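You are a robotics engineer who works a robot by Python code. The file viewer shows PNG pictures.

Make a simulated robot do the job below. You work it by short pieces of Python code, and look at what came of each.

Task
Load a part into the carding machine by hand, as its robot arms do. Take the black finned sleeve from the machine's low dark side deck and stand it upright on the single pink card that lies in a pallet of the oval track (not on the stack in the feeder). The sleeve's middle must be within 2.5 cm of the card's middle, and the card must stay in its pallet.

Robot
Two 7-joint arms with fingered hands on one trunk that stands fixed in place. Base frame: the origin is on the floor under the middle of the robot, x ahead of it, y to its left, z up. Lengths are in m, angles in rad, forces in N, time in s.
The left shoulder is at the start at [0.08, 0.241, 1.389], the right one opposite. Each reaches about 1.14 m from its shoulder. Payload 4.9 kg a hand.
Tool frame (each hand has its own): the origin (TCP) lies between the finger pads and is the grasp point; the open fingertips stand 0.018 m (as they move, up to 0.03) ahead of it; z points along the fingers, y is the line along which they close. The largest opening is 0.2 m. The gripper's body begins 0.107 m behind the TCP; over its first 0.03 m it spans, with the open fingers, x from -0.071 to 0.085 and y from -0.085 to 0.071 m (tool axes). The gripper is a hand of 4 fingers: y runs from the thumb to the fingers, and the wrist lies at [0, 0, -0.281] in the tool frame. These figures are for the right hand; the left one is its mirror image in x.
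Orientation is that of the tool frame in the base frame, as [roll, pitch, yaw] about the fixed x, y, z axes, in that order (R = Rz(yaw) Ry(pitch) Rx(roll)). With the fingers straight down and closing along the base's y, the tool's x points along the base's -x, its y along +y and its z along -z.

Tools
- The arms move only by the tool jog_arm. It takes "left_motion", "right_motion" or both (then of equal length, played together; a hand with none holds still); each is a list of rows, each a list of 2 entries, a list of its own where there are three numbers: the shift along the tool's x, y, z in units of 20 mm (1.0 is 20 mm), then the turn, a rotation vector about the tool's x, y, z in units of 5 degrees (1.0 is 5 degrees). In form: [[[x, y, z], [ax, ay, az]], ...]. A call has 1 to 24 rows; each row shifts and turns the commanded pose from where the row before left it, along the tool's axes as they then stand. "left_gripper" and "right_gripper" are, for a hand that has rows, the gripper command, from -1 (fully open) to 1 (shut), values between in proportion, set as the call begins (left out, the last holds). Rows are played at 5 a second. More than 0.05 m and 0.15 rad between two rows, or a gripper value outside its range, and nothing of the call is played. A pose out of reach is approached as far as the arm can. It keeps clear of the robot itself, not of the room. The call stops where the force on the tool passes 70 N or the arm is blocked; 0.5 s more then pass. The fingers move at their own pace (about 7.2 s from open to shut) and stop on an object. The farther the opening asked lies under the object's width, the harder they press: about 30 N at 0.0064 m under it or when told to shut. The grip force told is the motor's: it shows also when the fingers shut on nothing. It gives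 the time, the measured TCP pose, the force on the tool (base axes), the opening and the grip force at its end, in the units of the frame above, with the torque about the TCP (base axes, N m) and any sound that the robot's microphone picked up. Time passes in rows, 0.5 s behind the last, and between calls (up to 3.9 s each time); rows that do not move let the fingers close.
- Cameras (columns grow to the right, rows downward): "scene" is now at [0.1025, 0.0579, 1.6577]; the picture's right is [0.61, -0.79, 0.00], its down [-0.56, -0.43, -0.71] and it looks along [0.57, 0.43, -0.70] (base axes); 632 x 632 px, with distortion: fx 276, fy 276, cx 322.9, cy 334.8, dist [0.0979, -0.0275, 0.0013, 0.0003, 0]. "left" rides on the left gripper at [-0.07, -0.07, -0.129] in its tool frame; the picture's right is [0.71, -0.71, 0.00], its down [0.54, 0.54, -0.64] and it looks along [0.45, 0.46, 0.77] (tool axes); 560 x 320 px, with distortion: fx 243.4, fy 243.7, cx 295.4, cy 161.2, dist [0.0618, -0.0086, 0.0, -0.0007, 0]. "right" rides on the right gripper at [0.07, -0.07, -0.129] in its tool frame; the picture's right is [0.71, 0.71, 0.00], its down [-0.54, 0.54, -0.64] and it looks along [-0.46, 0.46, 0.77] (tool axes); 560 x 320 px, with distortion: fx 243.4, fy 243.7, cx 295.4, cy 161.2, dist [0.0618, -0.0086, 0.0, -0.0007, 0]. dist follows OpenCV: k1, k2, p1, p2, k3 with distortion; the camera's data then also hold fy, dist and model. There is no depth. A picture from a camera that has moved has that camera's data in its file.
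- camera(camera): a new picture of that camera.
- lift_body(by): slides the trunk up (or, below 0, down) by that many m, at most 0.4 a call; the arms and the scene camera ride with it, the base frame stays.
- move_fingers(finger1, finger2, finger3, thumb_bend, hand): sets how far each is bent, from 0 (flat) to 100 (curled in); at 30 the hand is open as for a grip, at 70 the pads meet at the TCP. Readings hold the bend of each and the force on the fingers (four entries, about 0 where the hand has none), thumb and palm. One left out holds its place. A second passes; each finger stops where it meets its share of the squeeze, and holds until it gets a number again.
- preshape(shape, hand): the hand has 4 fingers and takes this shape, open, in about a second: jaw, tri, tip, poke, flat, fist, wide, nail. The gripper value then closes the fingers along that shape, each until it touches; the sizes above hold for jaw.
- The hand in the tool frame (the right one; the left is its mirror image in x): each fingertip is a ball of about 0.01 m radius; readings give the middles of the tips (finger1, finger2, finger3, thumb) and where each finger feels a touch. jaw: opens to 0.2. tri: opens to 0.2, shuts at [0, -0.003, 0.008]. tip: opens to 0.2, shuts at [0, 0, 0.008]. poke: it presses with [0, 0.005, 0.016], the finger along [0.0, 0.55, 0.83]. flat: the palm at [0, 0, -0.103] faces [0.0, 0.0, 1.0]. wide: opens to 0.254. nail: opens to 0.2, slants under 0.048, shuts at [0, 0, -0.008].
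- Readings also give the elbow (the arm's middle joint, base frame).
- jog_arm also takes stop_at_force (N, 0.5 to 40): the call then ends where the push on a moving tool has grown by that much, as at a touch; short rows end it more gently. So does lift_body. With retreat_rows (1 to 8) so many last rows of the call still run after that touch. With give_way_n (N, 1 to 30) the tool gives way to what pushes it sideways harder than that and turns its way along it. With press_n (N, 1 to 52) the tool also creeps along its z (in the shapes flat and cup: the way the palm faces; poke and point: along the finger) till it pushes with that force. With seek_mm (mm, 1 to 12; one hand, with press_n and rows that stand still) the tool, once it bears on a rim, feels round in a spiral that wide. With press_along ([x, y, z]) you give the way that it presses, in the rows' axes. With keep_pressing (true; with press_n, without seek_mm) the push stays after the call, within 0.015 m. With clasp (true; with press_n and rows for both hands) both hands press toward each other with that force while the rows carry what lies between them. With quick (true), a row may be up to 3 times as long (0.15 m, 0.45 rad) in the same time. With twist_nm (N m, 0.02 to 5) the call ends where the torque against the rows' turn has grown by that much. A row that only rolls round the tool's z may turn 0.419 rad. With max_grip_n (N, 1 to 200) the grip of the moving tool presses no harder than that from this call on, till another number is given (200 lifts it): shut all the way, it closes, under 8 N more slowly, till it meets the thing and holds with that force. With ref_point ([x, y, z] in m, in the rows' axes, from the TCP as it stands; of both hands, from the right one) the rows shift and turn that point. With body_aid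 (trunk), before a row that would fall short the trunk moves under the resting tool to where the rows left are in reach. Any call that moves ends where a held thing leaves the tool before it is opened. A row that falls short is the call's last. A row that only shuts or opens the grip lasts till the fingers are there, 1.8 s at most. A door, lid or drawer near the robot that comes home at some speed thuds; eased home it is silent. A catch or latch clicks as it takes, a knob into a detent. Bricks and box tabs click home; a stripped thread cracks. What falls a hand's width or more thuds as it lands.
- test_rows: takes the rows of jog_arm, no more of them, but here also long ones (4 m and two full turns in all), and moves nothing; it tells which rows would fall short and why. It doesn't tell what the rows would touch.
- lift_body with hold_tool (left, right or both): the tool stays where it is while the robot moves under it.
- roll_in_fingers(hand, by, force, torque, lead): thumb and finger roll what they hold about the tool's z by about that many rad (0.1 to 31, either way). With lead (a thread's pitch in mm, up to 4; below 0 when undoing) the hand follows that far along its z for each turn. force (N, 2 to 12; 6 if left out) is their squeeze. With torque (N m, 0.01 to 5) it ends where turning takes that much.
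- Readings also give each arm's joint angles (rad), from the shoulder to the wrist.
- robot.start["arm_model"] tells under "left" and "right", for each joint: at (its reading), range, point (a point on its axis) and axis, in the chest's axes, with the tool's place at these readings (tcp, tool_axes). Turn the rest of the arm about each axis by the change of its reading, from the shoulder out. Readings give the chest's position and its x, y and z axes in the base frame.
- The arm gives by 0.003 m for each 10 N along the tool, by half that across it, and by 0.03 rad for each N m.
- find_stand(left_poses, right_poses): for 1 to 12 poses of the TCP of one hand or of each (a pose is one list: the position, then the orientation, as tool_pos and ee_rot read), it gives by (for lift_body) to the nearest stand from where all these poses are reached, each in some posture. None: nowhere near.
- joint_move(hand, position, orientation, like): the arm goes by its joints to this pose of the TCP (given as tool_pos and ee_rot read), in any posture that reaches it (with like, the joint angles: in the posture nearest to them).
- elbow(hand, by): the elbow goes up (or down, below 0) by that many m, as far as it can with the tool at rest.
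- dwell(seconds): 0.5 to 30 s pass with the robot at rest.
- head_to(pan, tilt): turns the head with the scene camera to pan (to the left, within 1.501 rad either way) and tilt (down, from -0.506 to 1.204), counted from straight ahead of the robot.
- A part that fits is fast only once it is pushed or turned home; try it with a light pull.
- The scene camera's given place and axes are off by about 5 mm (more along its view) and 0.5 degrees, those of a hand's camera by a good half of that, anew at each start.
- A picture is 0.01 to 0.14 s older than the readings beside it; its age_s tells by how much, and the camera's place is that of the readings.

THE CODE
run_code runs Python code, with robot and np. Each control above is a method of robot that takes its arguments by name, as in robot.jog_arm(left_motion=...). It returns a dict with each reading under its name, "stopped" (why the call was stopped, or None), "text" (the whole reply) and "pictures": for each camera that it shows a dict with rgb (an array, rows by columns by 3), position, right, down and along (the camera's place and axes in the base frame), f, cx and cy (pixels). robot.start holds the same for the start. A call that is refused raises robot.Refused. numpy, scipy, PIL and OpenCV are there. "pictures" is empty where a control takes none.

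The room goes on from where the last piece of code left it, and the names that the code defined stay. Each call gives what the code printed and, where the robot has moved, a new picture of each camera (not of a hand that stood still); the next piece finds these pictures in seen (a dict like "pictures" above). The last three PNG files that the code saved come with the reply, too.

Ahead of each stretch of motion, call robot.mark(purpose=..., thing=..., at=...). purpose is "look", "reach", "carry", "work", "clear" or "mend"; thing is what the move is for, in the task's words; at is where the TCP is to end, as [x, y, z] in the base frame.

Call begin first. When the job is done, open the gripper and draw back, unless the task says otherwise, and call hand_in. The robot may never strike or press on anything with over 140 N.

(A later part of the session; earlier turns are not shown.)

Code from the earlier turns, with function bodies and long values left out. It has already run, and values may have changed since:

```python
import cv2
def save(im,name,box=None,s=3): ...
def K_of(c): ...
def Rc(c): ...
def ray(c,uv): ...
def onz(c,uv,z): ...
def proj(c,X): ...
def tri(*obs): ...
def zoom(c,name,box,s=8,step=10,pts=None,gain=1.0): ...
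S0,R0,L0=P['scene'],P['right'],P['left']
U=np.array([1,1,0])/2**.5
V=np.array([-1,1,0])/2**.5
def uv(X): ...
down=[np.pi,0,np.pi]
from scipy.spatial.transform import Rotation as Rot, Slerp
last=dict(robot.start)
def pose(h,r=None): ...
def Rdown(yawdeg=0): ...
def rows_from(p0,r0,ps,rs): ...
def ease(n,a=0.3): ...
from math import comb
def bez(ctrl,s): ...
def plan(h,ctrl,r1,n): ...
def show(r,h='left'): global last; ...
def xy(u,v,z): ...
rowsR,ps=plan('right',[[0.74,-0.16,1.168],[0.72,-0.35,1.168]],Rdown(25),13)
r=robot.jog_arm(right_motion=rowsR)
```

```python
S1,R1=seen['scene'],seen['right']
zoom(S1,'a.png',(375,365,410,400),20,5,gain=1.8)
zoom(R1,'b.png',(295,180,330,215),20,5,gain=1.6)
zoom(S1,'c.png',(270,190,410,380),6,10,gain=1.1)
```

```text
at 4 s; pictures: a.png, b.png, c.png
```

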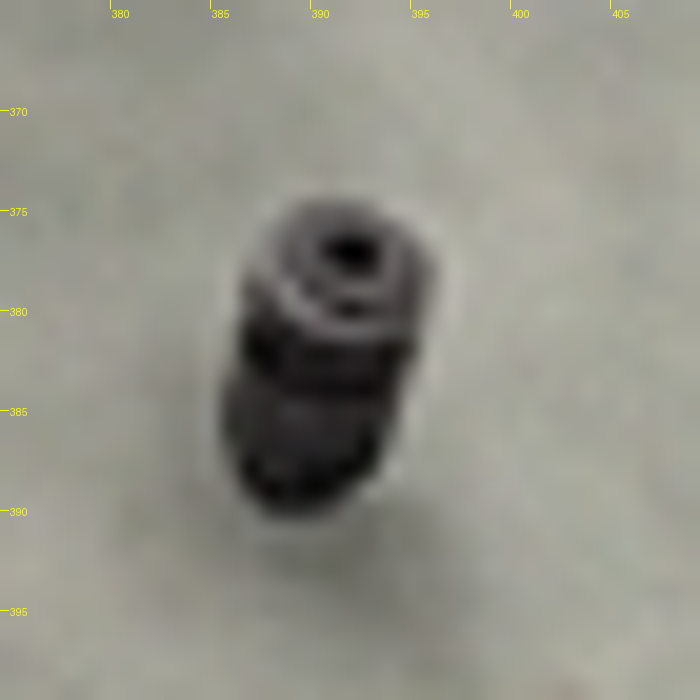

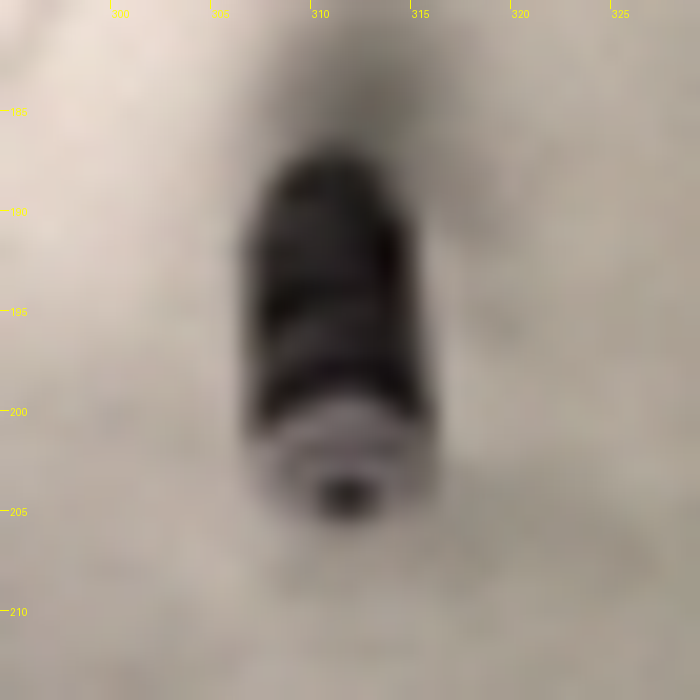

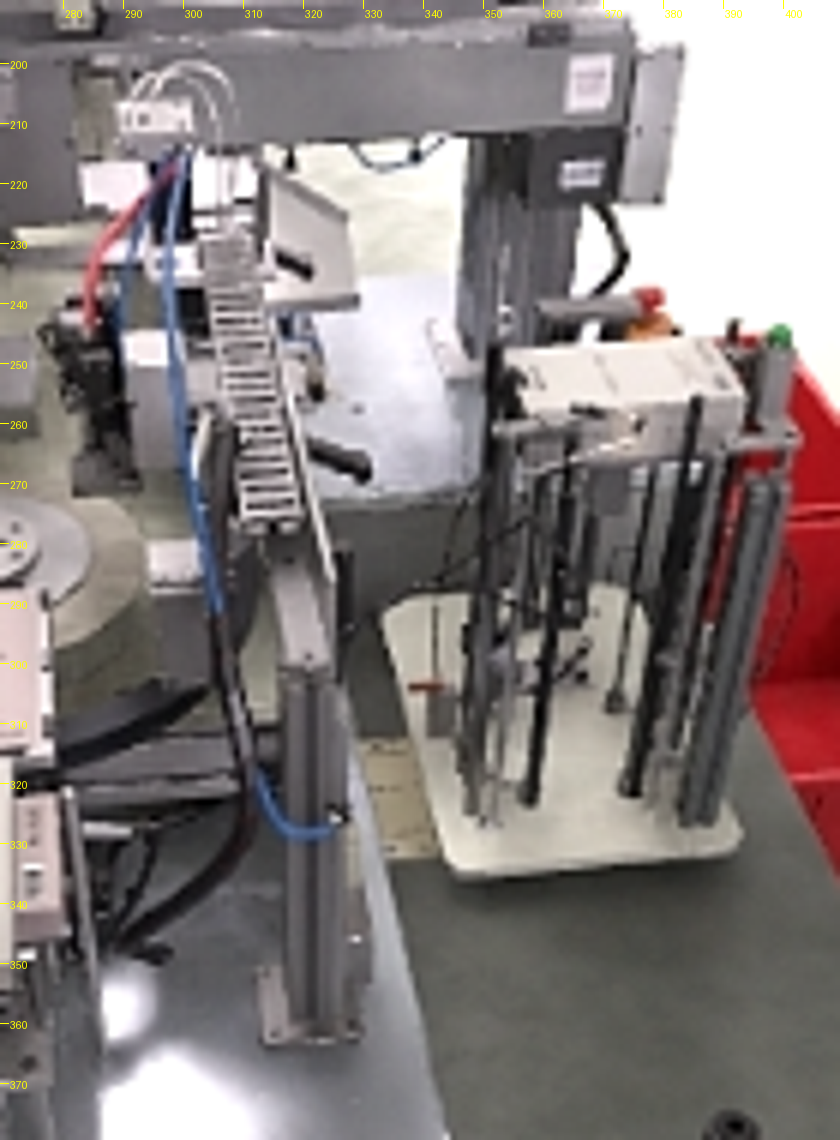

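```python
top,e=tri((S1,(392,377)),(R0,(307.2,134.9)),(R1,(311.9,204.4)));print('top',top,uv(top),e)
print(tri((R0,(307.2,134.9)),(R1,(311.9,204.4))))
print('foot',tri((S1,(389.4,387.7)),(R0,(306.1,121)),(R1,(311,189.3))))
print('deck corner',tri((S1,(462,438)),(R0,(230,34)),(R1,(291,122))))
def onu(c,p,u):
    o,d=ray(c,p);return o+d*(u-o@U)/(d@U)
def onv(c,p,v):
    o,d=ray(c,p);return o+d*(v-o@V)/(d@V)
print('post foot',uv(onz(S1,(322,361),0.738)),'post top',uv(onu(S1,(320,300),0.88)))
for p in [(314,278),(307,229),(323,287),(314,245),(331,268),(300,201)]:
    print(p,uv(onv(S1,p,-0.125)),uv(onz(S1,p,1.15)))
print('feeder2',uv(onz(S1,(345,335),0.6)),uv(onz(S1,(392,331),0.6)),uv(onu(S1,(375,257),1.2)))
for c,w in((S1,9.6),(R0,12),(R1,9.6)):
    d=(top-c['position'])@c['along'];print('dia',w*d/c['f'])
```

```text
top [0.8765 0.2669 0.6785] [ 0.8085 -0.431   0.6785] [0.003550972827052413, 0.0018586102874205309, 0.0017323550208074628]
(array([0.8779, 0.2685, 0.6787]), [3.812655334953382e-05, 3.8126553349366206e-05])
foot (array([0.8757, 0.265 , 0.6006]), [0.003199163361195102, 0.0016159503226646165, 0.0016046794602994272])
deck corner (array([ 0.8421, -0.0593,  0.5951]), [0.00437235449049842, 0.0026423063334250142, 0.002088926619403199])
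post foot [ 0.8836 -0.133   0.738 ] post top [ 0.88   -0.1264  1.071 ]
(314, 278) [ 1.0629 -0.125   1.0432] [ 0.8977 -0.1092  1.15  ]
(307, 229) [ 1.3248 -0.125   1.1266] [ 1.2714 -0.121   1.15  ]
(323, 287) [ 0.7913 -0.125   1.1857] [ 0.8427 -0.1319  1.15  ]
(314, 245) [ 1.0293 -0.125   1.1986] [ 1.1265 -0.1346  1.15  ]
(331, 268) [ 0.6561 -0.125   1.3289] [ 0.9518 -0.1746  1.15  ]
(300, 201) [ 1.7524 -0.125   1.0958] [ 1.5942 -0.1162  1.15  ]
feeder2 [ 1.1664 -0.2968  0.6   ] [ 1.1632 -0.5594  0.6   ] [ 1.2    -0.4131  1.038 ]
dia 0.042273094075923986
dia 0.03655676686770214
dia 0.037379717024646736
at 4 s; pictures: none, as the robot has not moved
```

```python
sl=np.array([0.877,0.267,0])
rowsL,ps=plan('left',[xy(0.68,0.0,1.22),xy(0.66,-0.30,1.22),sl+[0,0,1.10]],Rdown(0),20)
print(np.array([uv(p) for p in ps]))
print(robot.test_rows(left_motion=rowsL)['text'])
for dz in (0.1,0.15,0.2,0.25):
    print(dz,robot.test_rows(left_motion=rowsL+[[[0,0,dz/0.02],[0,0,0]]])['text'])
print(robot.find_stand(left_poses=[[0.877,0.267,0.655]+down])['text'])
print('grey NR',onz(S1,(272,349.5),0.996),'pink NR',onz(S1,(280,340.5),0.973), 'rod',onz(S1,(281,321),1.0))
```

```text
[[ 0.7967  0.1415  1.18  ]
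 [ 0.7874  0.1291  1.1832]
 [ 0.7737  0.1085  1.1878]
 [ 0.7578  0.0804  1.1929]
 [ 0.7421  0.046   1.1976]
 [ 0.7283  0.0076  1.2011]
 [ 0.7175 -0.0322  1.2032]
 [ 0.7098 -0.0728  1.2036]
 [ 0.7052 -0.1139  1.2023]
 [ 0.7036 -0.1551  1.1992]
 [ 0.7052 -0.1961  1.1942]
 [ 0.7101 -0.2365  1.1871]
 [ 0.7185 -0.2759  1.1778]
 [ 0.7305 -0.3137  1.1662]
 [ 0.746  -0.3488  1.1523]
 [ 0.7636 -0.379   1.1372]
 [ 0.781  -0.4025  1.1227]
 [ 0.7958 -0.4188  1.1107]
 [ 0.8055 -0.4283  1.1027]
 [ 0.8089 -0.4313  1.1   ]]
every row is in reach
left fingertips at the last pose, as now bent (base frame): [[0.986, 0.266, 1.093], [0.876, 0.376, 1.093], [0.766, 0.266, 1.093], [0.875, 0.156, 1.093]]
0.1 every row is in reach
left fingertips at the last pose, as now bent (base frame): [[0.985, 0.266, 0.993], [0.876, 0.376, 0.993], [0.765, 0.266, 0.993], [0.875, 0.156, 0.993]]
0.15 every row is in reach
left fingertips at the last pose, as now bent (base frame): [[0.985, 0.266, 0.943], [0.876, 0.376, 0.943], [0.765, 0.266, 0.943], [0.875, 0.156, 0.943]]
0.2 every row is in reach
left fingertips at the last pose, as now bent (base frame): [[0.985, 0.266, 0.893], [0.876, 0.376, 0.893], [0.765, 0.266, 0.893], [0.875, 0.156, 0.893]]
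0.25 every row is in reach
left fingertips at the last pose, as now bent (base frame): [[0.985, 0.266, 0.843], [0.876, 0.376, 0.843], [0.765, 0.267, 0.843], [0.875, 0.156, 0.843]]
by: -0.4
grey NR [0.4867 0.556  0.996 ] pink NR [0.5469 0.5816 0.973 ] rod [0.6028 0.626  1.    ]
at 4 s; pictures: scene
```

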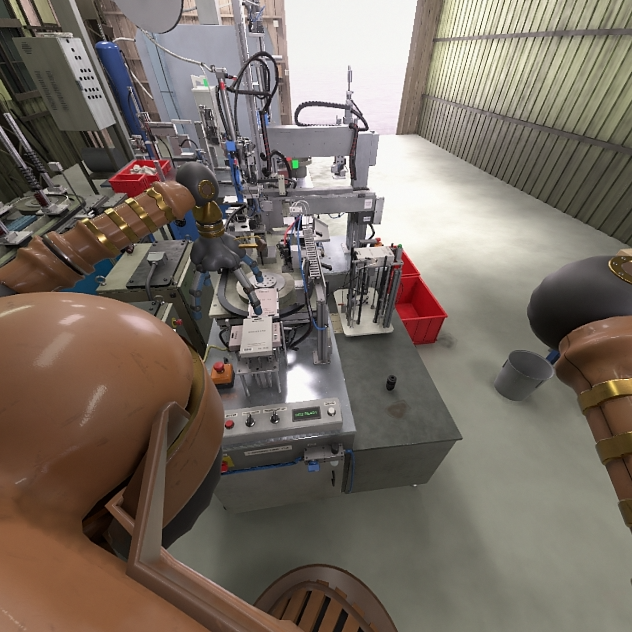

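```python
rowsL,ps=plan('left',[xy(0.68,0.0,1.22),xy(0.66,-0.33,1.23),sl+[0,0,1.04]],Rdown(0),20)
robot.mark(purpose='reach',thing='black finned sleeve',at=[0.877,0.267,1.04])
r=robot.jog_arm(left_motion=rowsL,left_gripper=0.15);show(r)
```

```text
stopped None t 8.8
  left_tool_pos [0.8774, 0.2666, 1.0405]
  left_ee_rot [-3.14, -0.001, -3.14]
  left_ft_force [0.4, -0.8, -0.4]
  left_wrist_torque [0.0, 0.02, 0.0]
  left_finger_gap 0.0843
  left_finger_force 0.1
  left_shape jaw
  left_bend [53.0, 53.0, 53.0, 53.0]
  left_finger forces [0.0, 0.0, 0.0, 0.0, 0.0, 0.1]
  left_fingertips [[-0.052, -0.0004, 0.0082], [-0.0002, 0.0516, 0.0082], [0.0525, 0.0007, 0.0078], [0.0003, -0.0527, 0.0079]]
  left_joint angles [0.518, 1.51, -1.623, 1.014, -1.597, 1.491, -1.07]
  left_elbow [0.4884, 0.4253, 1.3621]
  left joints allow a turn about the tool's z of [1.92, -4.014]
  trunk travel left (down, up) [-0.407, 0.433]
  chest position [0.0087, 0.0002, 1.3889]
at 9 s; pictures: scene, left
```

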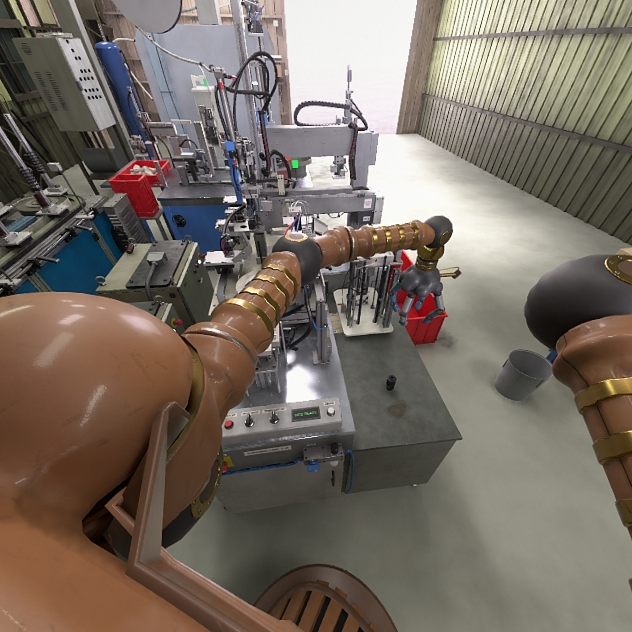

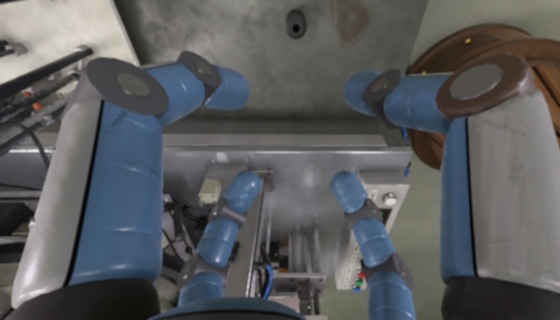

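```python
S2,L2=seen['scene'],seen['left']
robot.mark(purpose='reach',thing='black finned sleeve',at=[0.877,0.267,0.75])
r=robot.lift_body(by=-0.29);show(r)
L3=robot.camera(camera='left')['pictures']['left'];S3=robot.camera(camera='scene')['pictures']['scene'];R3=robot.camera(camera='right')['pictures']['right']
pts=[[0.877,0.267,0.678],[0.877,0.267,0.598]]
zoom(L2,'a.png',(270,0,320,50),14,5,pts=proj(L2,pts),gain=1.6)
zoom(L3,'b.png',(240,10,350,120),8,10,pts=proj(L3,pts),gain=1.8)
p=proj(S3,pts)[0].astype(int);zoom(S3,'c.png',(p[0]-40,p[1]-50,p[0]+40,p[1]+30),10,5,pts=proj(S3,pts),gain=1.8)
```

```text
stopped None t 13.3
  left_tool_pos [0.8759, 0.2651, 0.7522]
  left_ee_rot [-3.14, -0.001, -3.14]
  left_ft_force [0.0, 0.2, -0.6]
  left_wrist_torque [-0.02, 0.0, 0.02]
  left_finger_gap 0.0843
  left_finger_force 0.1
  left_shape jaw
  left_bend [53.0, 53.0, 53.0, 53.0]
  left_finger forces [0.1, 0.0, 0.0, 0.1, 0.1, 0.1]
  left_fingertips [[-0.052, -0.0004, 0.0082], [-0.0002, 0.0516, 0.0082], [0.0525, 0.0007, 0.0078], [0.0003, -0.0527, 0.0079]]
  left_joint angles [0.513, 1.508, -1.616, 1.007, -1.6, 1.496, -1.073]
  left_elbow [0.4868, 0.4233, 1.071]
  trunk travel left (down, up) [-0.117, 0.723]
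  chest position [0.006, 0.0006, 1.0984]
at 13 s; pictures: scene, right, left, a.png, b.png, c.png
```

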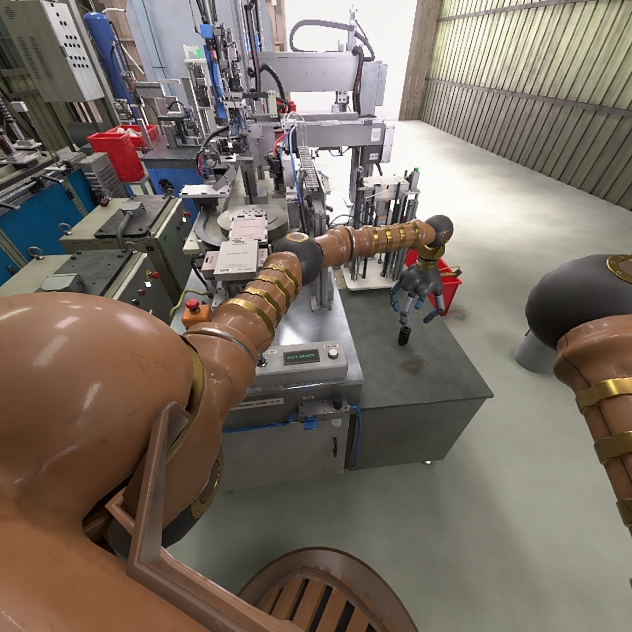

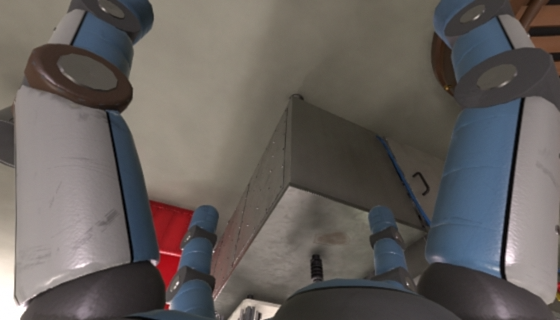

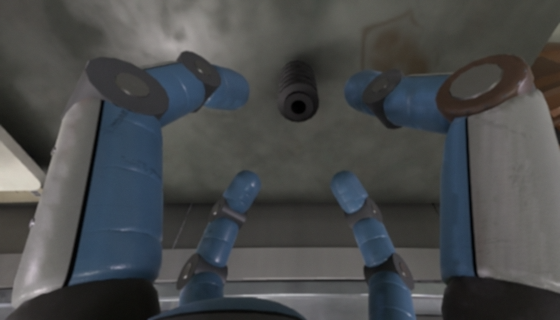

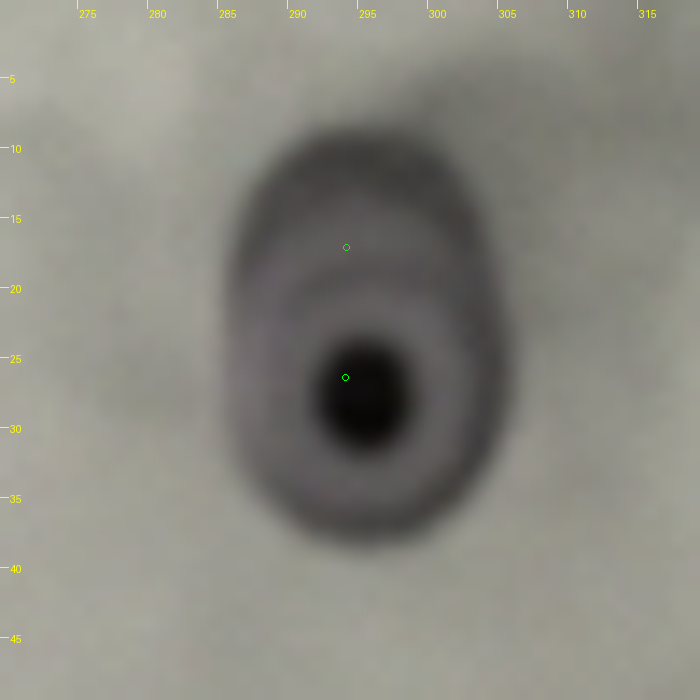

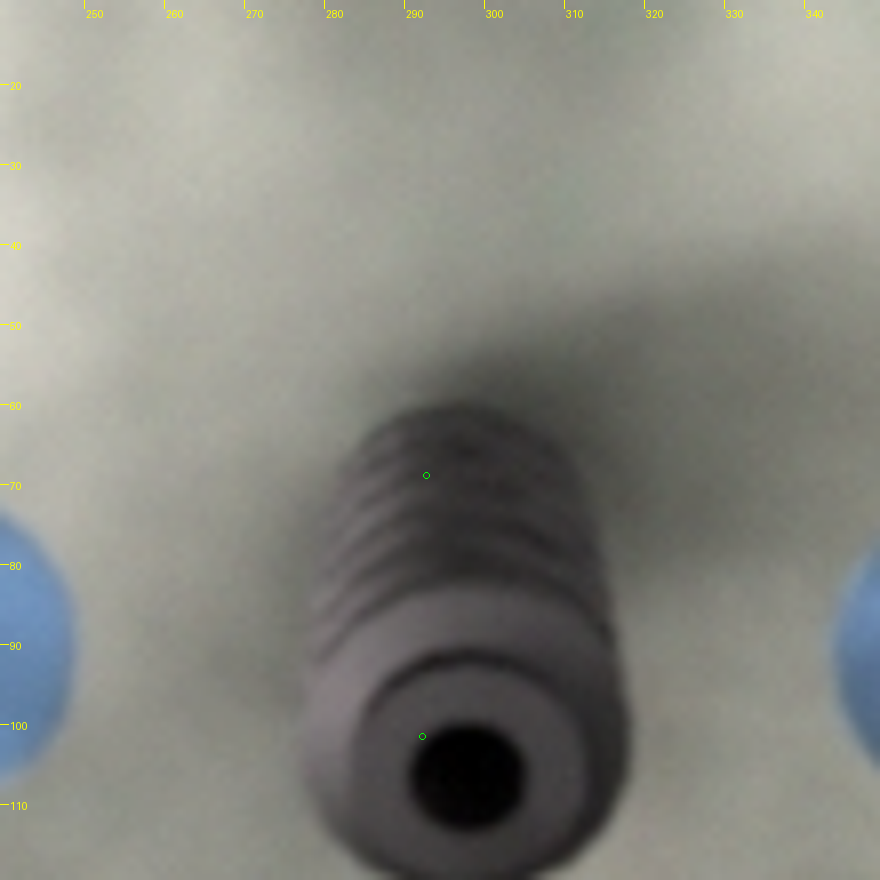

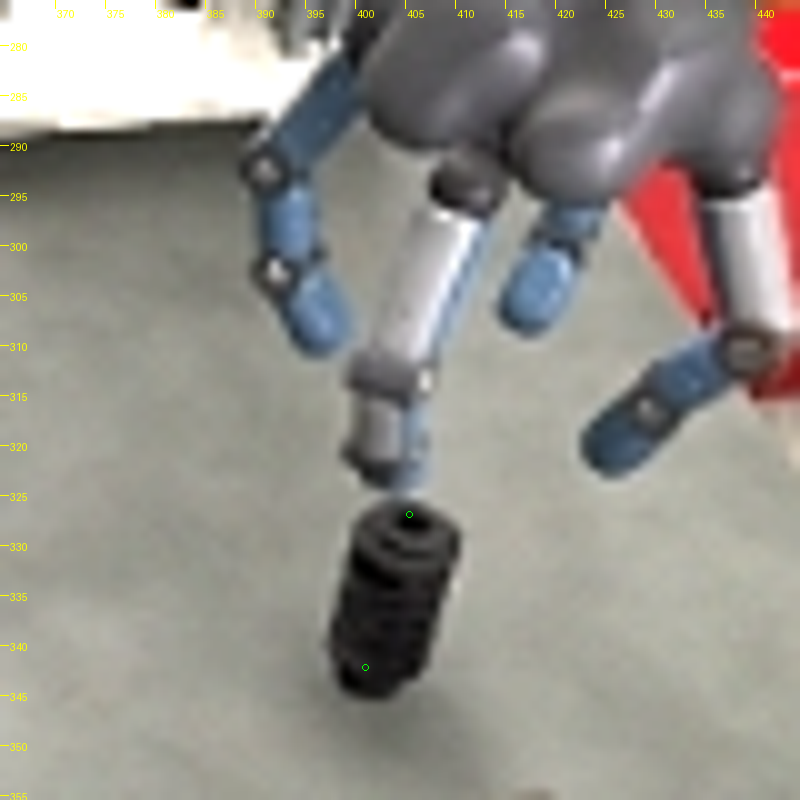

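```python
print(tri((L3,(297.9,106.5)),(L2,(295.4,27.8))))
print(tri((L3,(297.9,106.5)),(L2,(295.4,27.8)),(S3,(405.8,327.6)),(R1,(311.9,204.4)),(R0,(307.2,134.9))))
print(onz(L3,(297.9,106.5),0.678))
def tips(h='left'):
    p,r=pose(h);return p+r.apply(np.array(last[h+'_fingertips']))
zoom(L3,'a.png',(200,50,400,220),5,10,pts=proj(L3,tips()),gain=1.5)
zoom(S3,'b.png',(210,195,290,255),12,5)
zoom(R3,'c.png',(295,245,340,290),16,5,gain=2,pts=proj(R3,[[0.873,0.266,z] for z in (0.598,0.618,0.638,0.658,0.678)]))
```

```text
(array([0.8745, 0.2646, 0.6873]), [0.0013353886640675874, 0.0013353886640674786])
(array([0.8744, 0.2652, 0.682 ]), [0.0026826233688511344, 0.0010940374120474547, 0.0031423443331911887, 0.0025593814230578543, 0.0021421035419369747])
[0.8701 0.2669 0.678 ]
at 13 s; pictures: a.png, b.png, c.png
```

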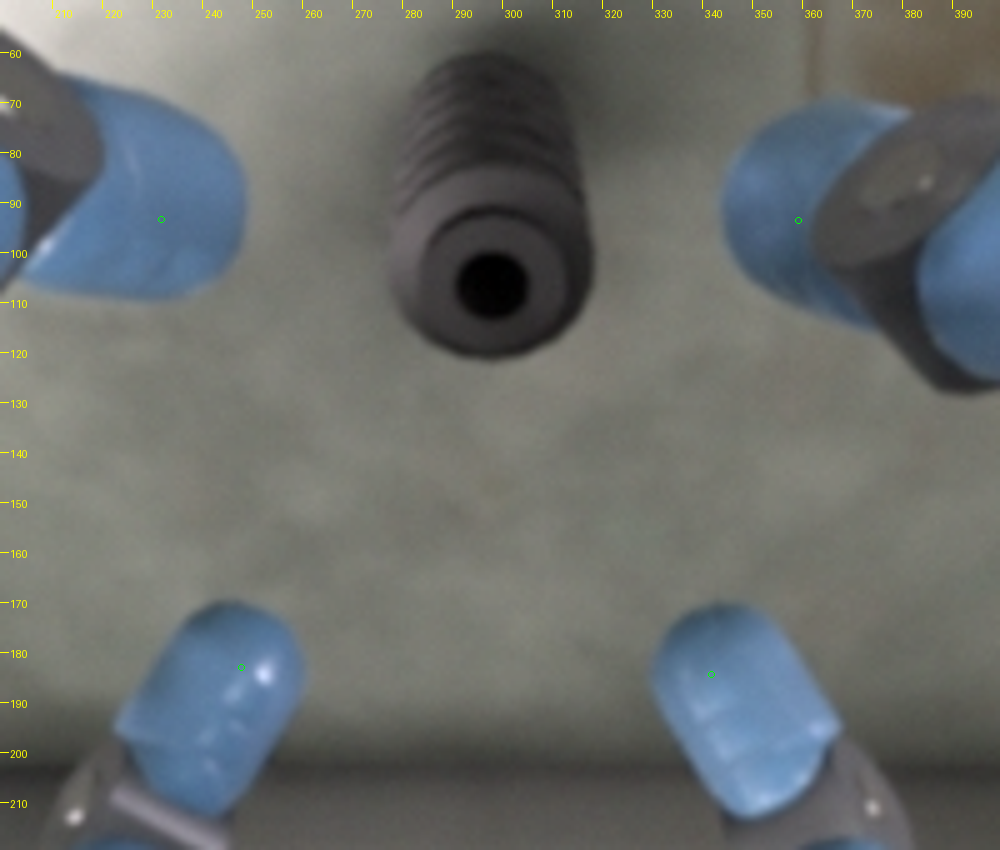

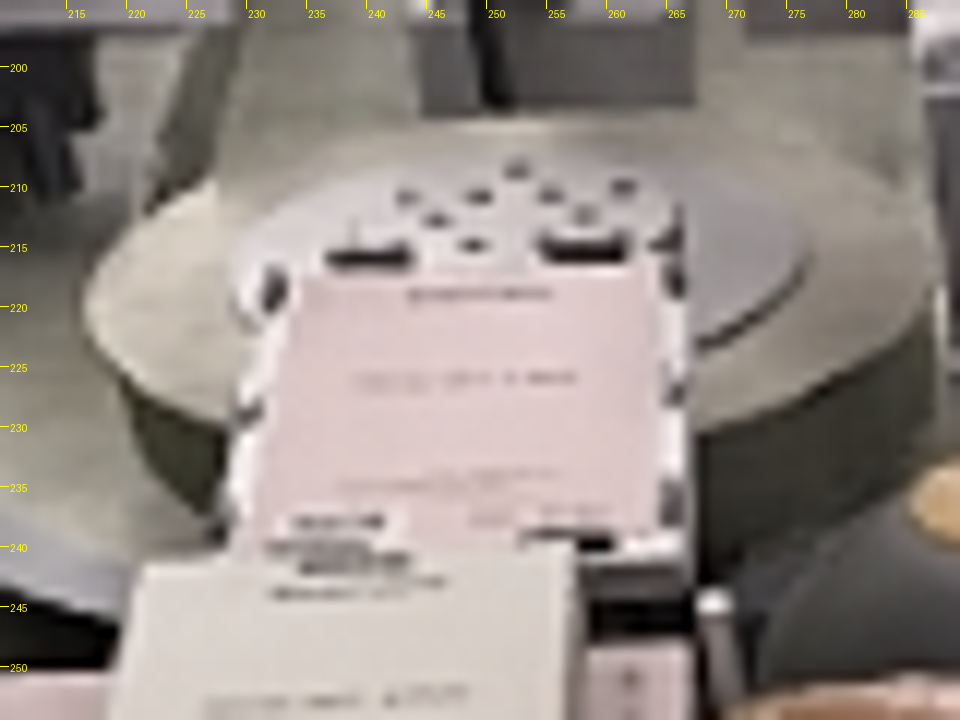

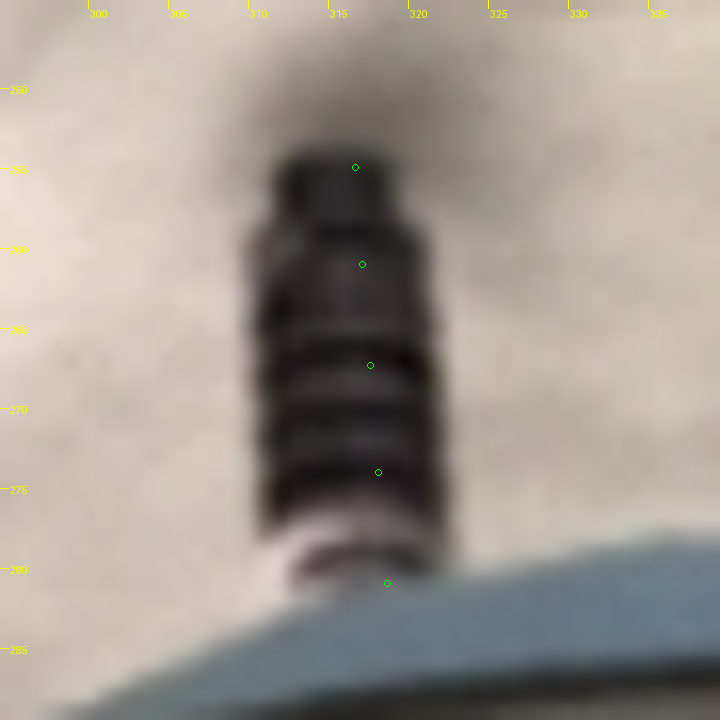

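```python
g=np.array([0.8738,0.2653,0.658])
rows,ps=plan('left',[g],Rdown(0),8)
robot.mark(purpose='reach',thing='black finned sleeve',at=g.tolist())
r=robot.jog_arm(left_motion=rows,left_gripper=0.4);show(r)
L4=r['pictures'].get('left') or robot.camera(camera='left')['pictures']['left']
p,_=pose('left')
zoom(L4,'a.png',(220,70,380,250),5,10,pts=proj(L4,[[p[0],p[1],z] for z in (0.603,0.65,0.683)]),gain=1.7)
```

```text
stopped None t 15.3
  left_tool_pos [0.8751, 0.2657, 0.6567]
  left_ee_rot [3.138, 0.001, -3.138]
  left_ft_force [0.0, 0.5, 0.0]
  left_wrist_torque [0.02, -0.02, 0.02]
  left_finger_gap 0.0601
  left_finger_force 0.1
  left_shape jaw
  left_bend [58.0, 58.0, 58.0, 58.0]
  left_finger forces [0.1, 0.1, 0.0, 0.0, 0.1, 0.1]
  left_fingertips [[-0.0402, 0.0006, 0.0081], [-0.0001, 0.0405, 0.008], [0.0397, 0.0003, 0.0079], [-0.0001, -0.0397, 0.008]]
  left_joint angles [0.485, 1.403, -1.672, 0.935, -1.653, 1.386, -1.101]
  left_elbow [0.4884, 0.4108, 1.0211]
  left joints allow a turn about the tool's z of [1.745, -4.189]
  trunk travel left (down, up) [-0.117, 0.723]
  chest position [0.0062, 0.0005, 1.0984]
at 15 s; pictures: scene, left, a.png
```

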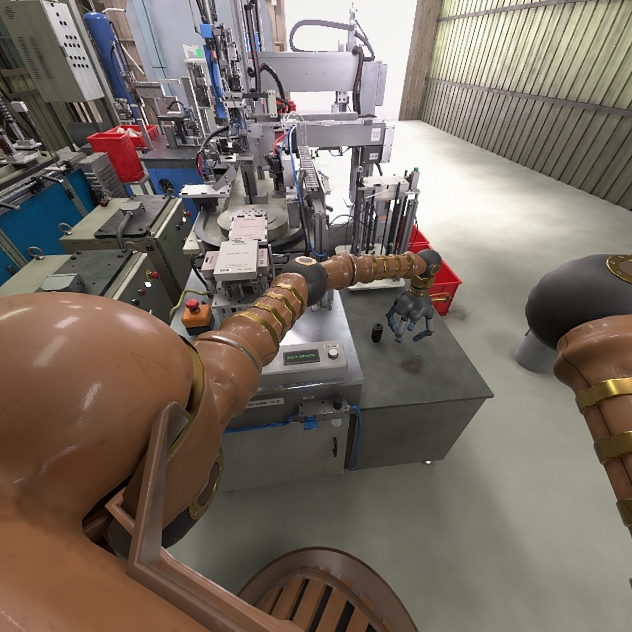

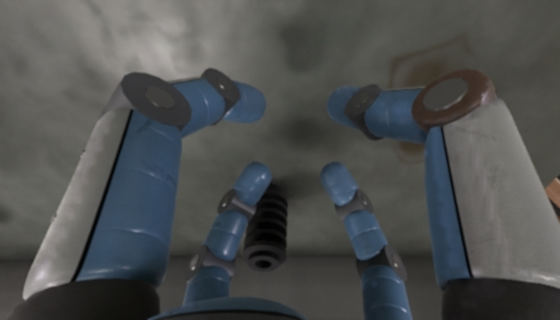

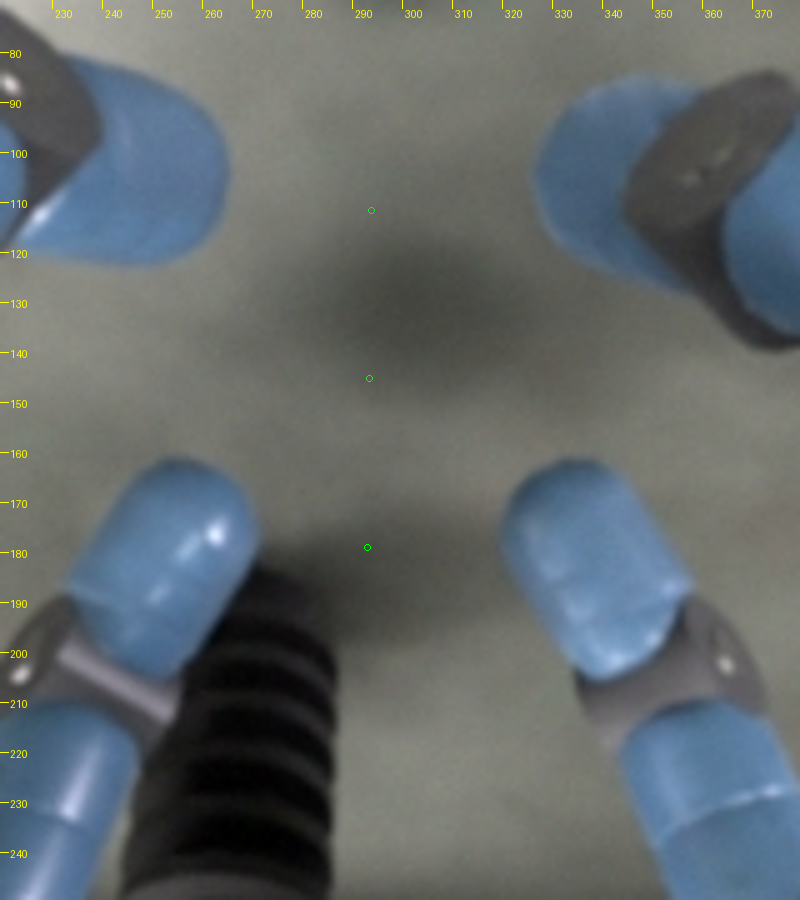

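```python
print(r['text'])
L4=robot.camera(camera='left')['pictures']['left'];S4=robot.camera(camera='scene')['pictures']['scene'];R4=robot.camera(camera='right')['pictures']['right']
zoom(L4,'a.png',(220,170,320,290),8,10,gain=1.9)
zoom(S4,'b.png',(340,280,450,360),10,5,gain=1.7)
zoom(R4,'c.png',(290,230,390,310),9,5,gain=1.8)
```

```text
time: 15.3
left_tool_pos: [0.8751, 0.2657, 0.6567]
left_ee_rot: [3.138, 0.001, -3.138]
left_ft_force: [0.0, 0.5, 0.0]
left_wrist_torque: [0.02, -0.02, 0.02]
left_finger_gap: 0.0601
left_finger_force: 0.1
left_shape: jaw
left_bend: [58.0, 58.0, 58.0, 58.0]
left_finger forces: [0.1, 0.1, 0.0, 0.0, 0.1, 0.1]
left_fingertips: [[-0.0402, 0.0006, 0.0081], [-0.0001, 0.0405, 0.008], [0.0397, 0.0003, 0.0079], [-0.0001, -0.0397, 0.008]]
left_joint angles: [0.485, 1.403, -1.672, 0.935, -1.653, 1.386, -1.101]
left_elbow: [0.4884, 0.4108, 1.0211]
right_tool_pos: [0.7206, -0.3555, 0.8795]
right_ee_rot: [3.138, 0.0, -2.702]
right_ft_force: [0.1, 0.2, 0.1]
right_wrist_torque: [-0.04, 0.03, 0.01]
right_finger_gap: 0.2
right_finger_force: 0.1
right_shape: jaw
right_bend: [30.0, 30.0, 30.0, 30.0]
right_finger forces: [0.0, 0.0, 0.0, 0.0, 0.0, 0.0]
right_fingertips: [[0.1093, 0.0001, 0.0076], [-0.0003, 0.109, 0.0079], [-0.1086, -0.0007, 0.0079], [0.0001, -0.1106, 0.0088]]
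right_joint angles: [-0.606, 1.737, 1.595, 1.641, 1.412, 1.534, 0.103]
right_elbow: [0.4664, -0.0247, 1.1717]
left joints allow a turn about the tool's z of: [1.745, -4.189]
trunk travel left (down, up): [-0.117, 0.723]
chest position: [0.0062, 0.0005, 1.0984]
chest axes: [[1.0, 0.0, -0.0059], [0.0, 1.0, -0.0009], [0.0059, 0.0009, 1.0]]
head pan, tilt: [0.653, 0.77]
at 15 s; pictures: a.png, b.png, c.png
```

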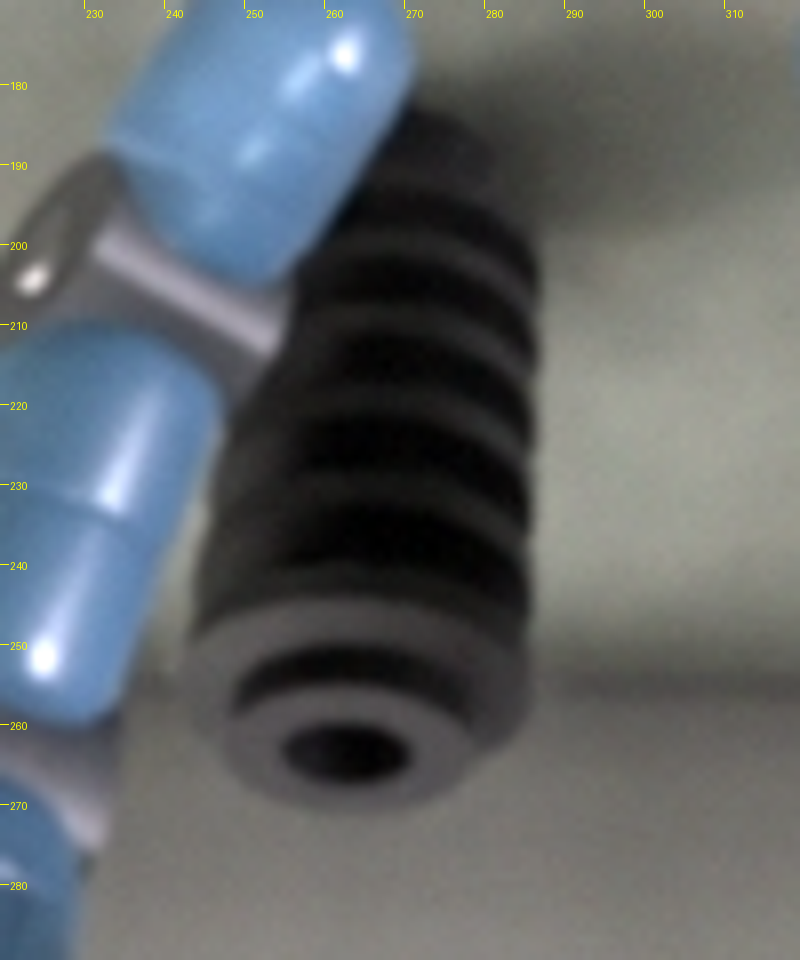

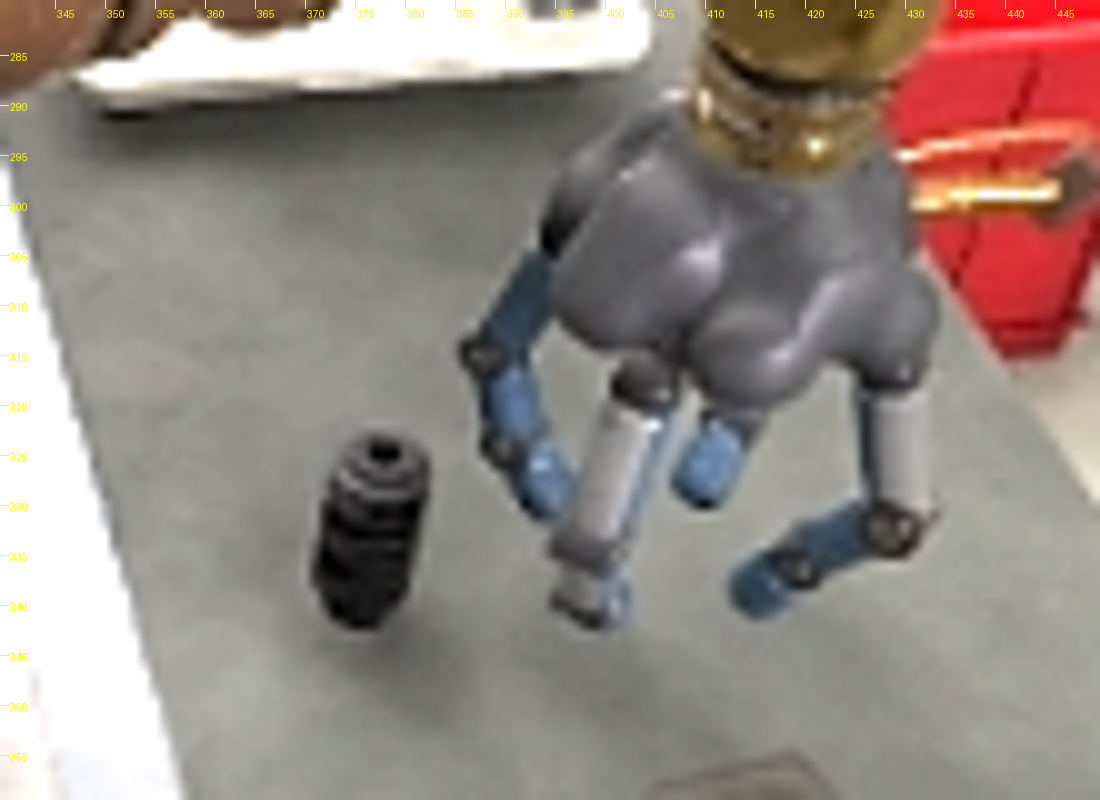

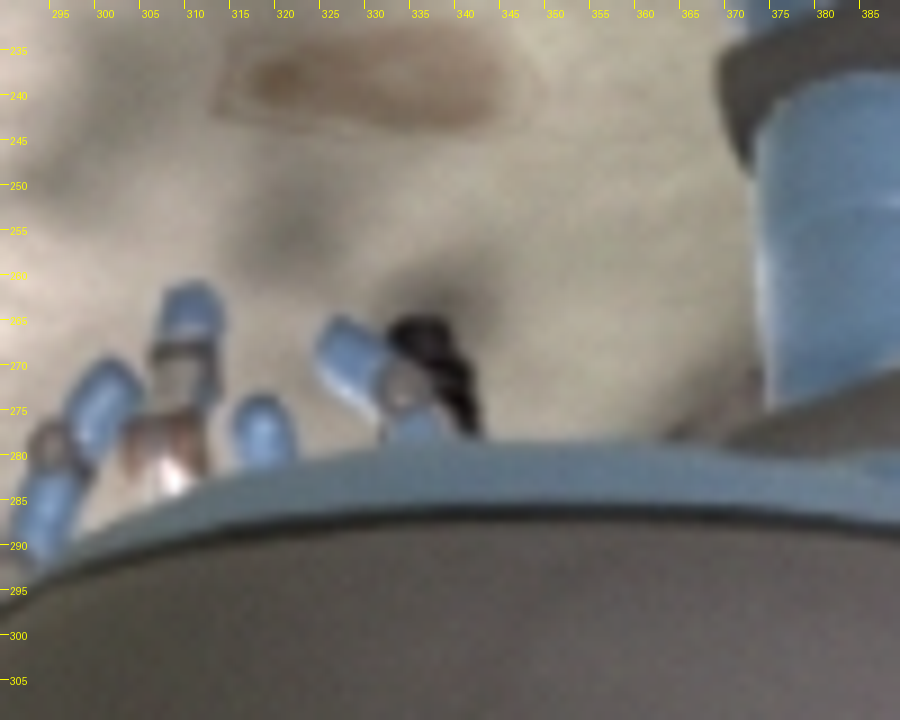

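```python
X,e=tri((L4,(262.8,263.5)),(S4,(377.8,324.6)));print(X,uv(X),e)
for z in (0.678,0.682,0.686):
    print(z,onz(L4,(262.8,263.5),z),onz(S4,(377.8,324.6),z),'old',onz(S3,(405.8,327.6),z),onz(L3,(297.9,106.5),z))
print('foot near edge',[ (z,onz(L4,(271.5,183),z)) for z in (0.598,0.603,0.608)])
print('wall foot',[ (z,uv(onz(L4,(300,256),z))) for z in (0.598,0.603,0.608)])
```

```text
[0.8243 0.3514 0.6828] [ 0.8313 -0.3344  0.6828] [0.0011396219683817688, 0.0011396219683819106]
0.678 [0.8181 0.3608 0.678 ] [0.8281 0.3524 0.678 ] old [0.8747 0.2644 0.678 ] [0.8701 0.2669 0.678 ]
0.682 [0.8228 0.3546 0.682 ] [0.8239 0.3506 0.682 ] old [0.8702 0.2632 0.682 ] [0.8716 0.2655 0.682 ]
0.686 [0.8276 0.3483 0.686 ] [0.8197 0.3489 0.686 ] old [0.8658 0.2619 0.686 ] [0.8731 0.2641 0.686 ]
foot near edge [(0.598, array([0.8294, 0.3461, 0.598 ])), (0.603, array([0.8325, 0.342 , 0.603 ])), (0.608, array([0.8356, 0.338 , 0.608 ]))]
wall foot [(0.598, array([ 0.7983, -0.19  ,  0.598 ])), (0.603, array([ 0.7985, -0.1991,  0.603 ])), (0.608, array([ 0.7987, -0.2082,  0.608 ]))]
at 15 s; pictures: none, as the robot has not moved
```

```python
sl=np.array([0.8243,0.3520,0])
robot.mark(purpose='mend',thing='black finned sleeve',at=[0.8243,0.352,0.72])
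r=robot.lift_body(by=0.12);show(r)
L5=robot.camera(camera='left')['pictures']['left']
q=proj(L5,sl+[0,0,0.683])[0];print(q)
# check that the dark bore is still where it was measured
gi=cv2.GaussianBlur(L5['rgb'].astype(np.float32).mean(2),(0,0),2);x,y=int(round(q[0])),int(round(q[1]))
print('grey at bore',gi[y,x])
if gi[y,x]<30 and r['stopped'] is None:
    rows,ps=plan('left',[sl+[0,0,0.775],sl+[0,0,0.72]],Rdown(0),9)
    r=robot.jog_arm(left_motion=rows,left_gripper=0.3);show(r)
L6=robot.camera(camera='left')['pictures']['left']
zoom(L6,'a.png',(220,40,380,200),5,10,pts=proj(L6,[sl+[0,0,z] for z in (0.603,0.683)]),gain=1.7)
```

```text
stopped None t 17.2
  left_tool_pos [0.8747, 0.2655, 0.7762]
  left_ee_rot [3.14, 0.001, -3.138]
  left_ft_force [-0.6, 0.1, 0.6]
  left_wrist_torque [0.05, -0.04, -0.01]
  left_finger_gap 0.0601
  left_finger_force 0.1
  left_shape jaw
  left_bend [58.0, 58.0, 58.0, 58.0]
  left_finger forces [0.0, 0.1, 0.0, 0.0, 0.0, 0.0]
  left_fingertips [[-0.0402, 0.0006, 0.0081], [-0.0001, 0.0405, 0.008], [0.0397, 0.0003, 0.0079], [-0.0001, -0.0397, 0.008]]
  left_joint angles [0.487, 1.398, -1.663, 0.939, -1.662, 1.391, -1.101]
  left_elbow [0.4912, 0.408, 1.1391]
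  trunk travel left (down, up) [-0.237, 0.603]
  chest position [0.0082, 0.0008, 1.218]
[273.817 167.028]
grey at bore 8.0836115
stopped None t 19.5
  left_tool_pos [0.8244, 0.3514, 0.7218]
  left_ee_rot [3.14, 0.001, 3.135]
  left_ft_force [0.4, -0.2, -0.3]
  left_wrist_torque [0.0, 0.02, 0.02]
  left_finger_gap 0.0697
  left_finger_force 0.0
  left_shape jaw
  left_bend [56.0, 56.0, 56.0, 56.0]
  left_finger forces [0.1, 0.1, 0.1, 0.0, 0.0, 0.0]
  left_fingertips [[-0.0445, 0.0004, 0.0079], [0.0006, 0.0445, 0.0076], [0.0448, -0.0001, 0.0072], [-0.0003, -0.0455, 0.0072]]
  left_joint angles [0.691, 1.346, -1.733, 1.107, -1.712, 1.323, -1.126]
  left_elbow [0.4391, 0.4857, 1.1114]
  left joints allow a turn about the tool's z of [1.745, -4.189]
  trunk travel left (down, up) [-0.237, 0.603]
  chest position [0.0059, 0.001, 1.2192]
at 19 s; pictures: scene, right, left, a.png
```

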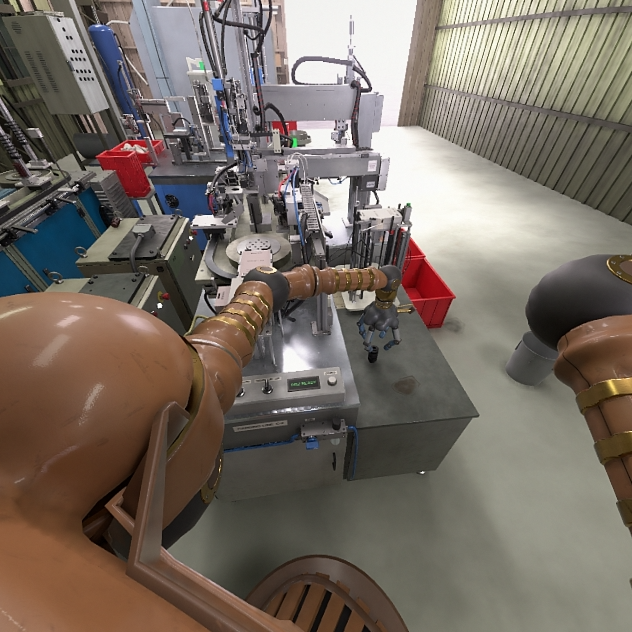

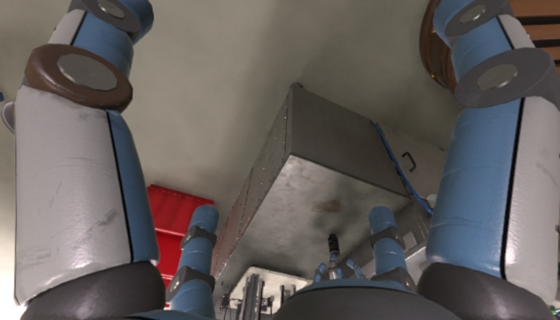

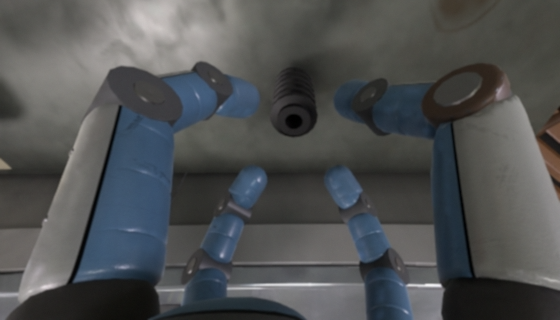

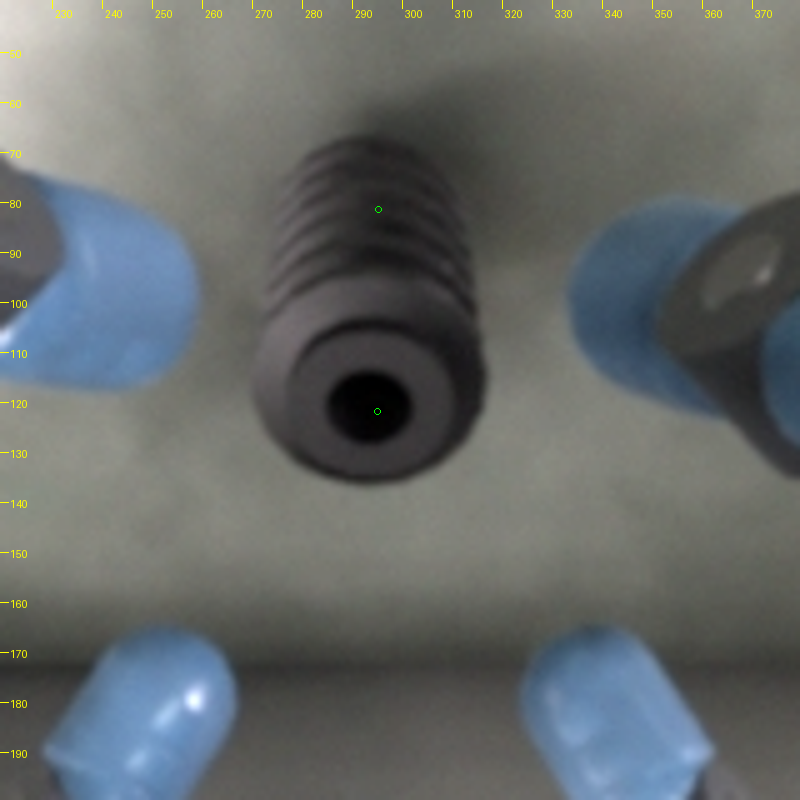

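```python
X=onz(L6,(293.5,120.7),0.683);print(X)
g=np.array([0.8252,0.3522,0.660])
rows,ps=plan('left',[g],pose('left')[1],6)
robot.mark(purpose='reach',thing='black finned sleeve',at=g.tolist())
r=robot.jog_arm(left_motion=rows,left_gripper=0.42);show(r)
L7=robot.camera(camera='left')['pictures']['left'];p,_=pose('left')
zoom(L7,'a.png',(220,70,380,230),5,10,pts=proj(L7,[[p[0],p[1],z] for z in (0.603,0.683)]),gain=1.7)
```

```text
[0.8259 0.3521 0.683 ]
stopped None t 21.0
  left_tool_pos [0.8255, 0.3511, 0.6586]
  left_ee_rot [-3.141, -0.002, 3.136]
  left_ft_force [-0.5, -0.4, -1.2]
  left_wrist_torque [0.0, -0.01, 0.01]
  left_finger_gap 0.0585
  left_finger_force 0.0
  left_shape jaw
  left_bend [58.0, 59.0, 58.0, 58.0]
  left_finger forces [0.1, 0.1, 0.0, 0.0, 0.0, 0.0]
  left_fingertips [[-0.0391, 0.0002, 0.0074], [0.0003, 0.0388, 0.0077], [0.0394, -0.0003, 0.0076], [-0.0002, -0.0392, 0.008]]
  left_joint angles [0.642, 1.271, -1.758, 0.983, -1.728, 1.251, -1.182]
  left_elbow [0.4466, 0.4663, 1.0787]
  left joints allow a turn about the tool's z of [1.745, -4.189]
  trunk travel left (down, up) [-0.237, 0.603]
  chest position [0.0061, 0.0009, 1.2191]
at 21 s; pictures: scene, left, a.png
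```

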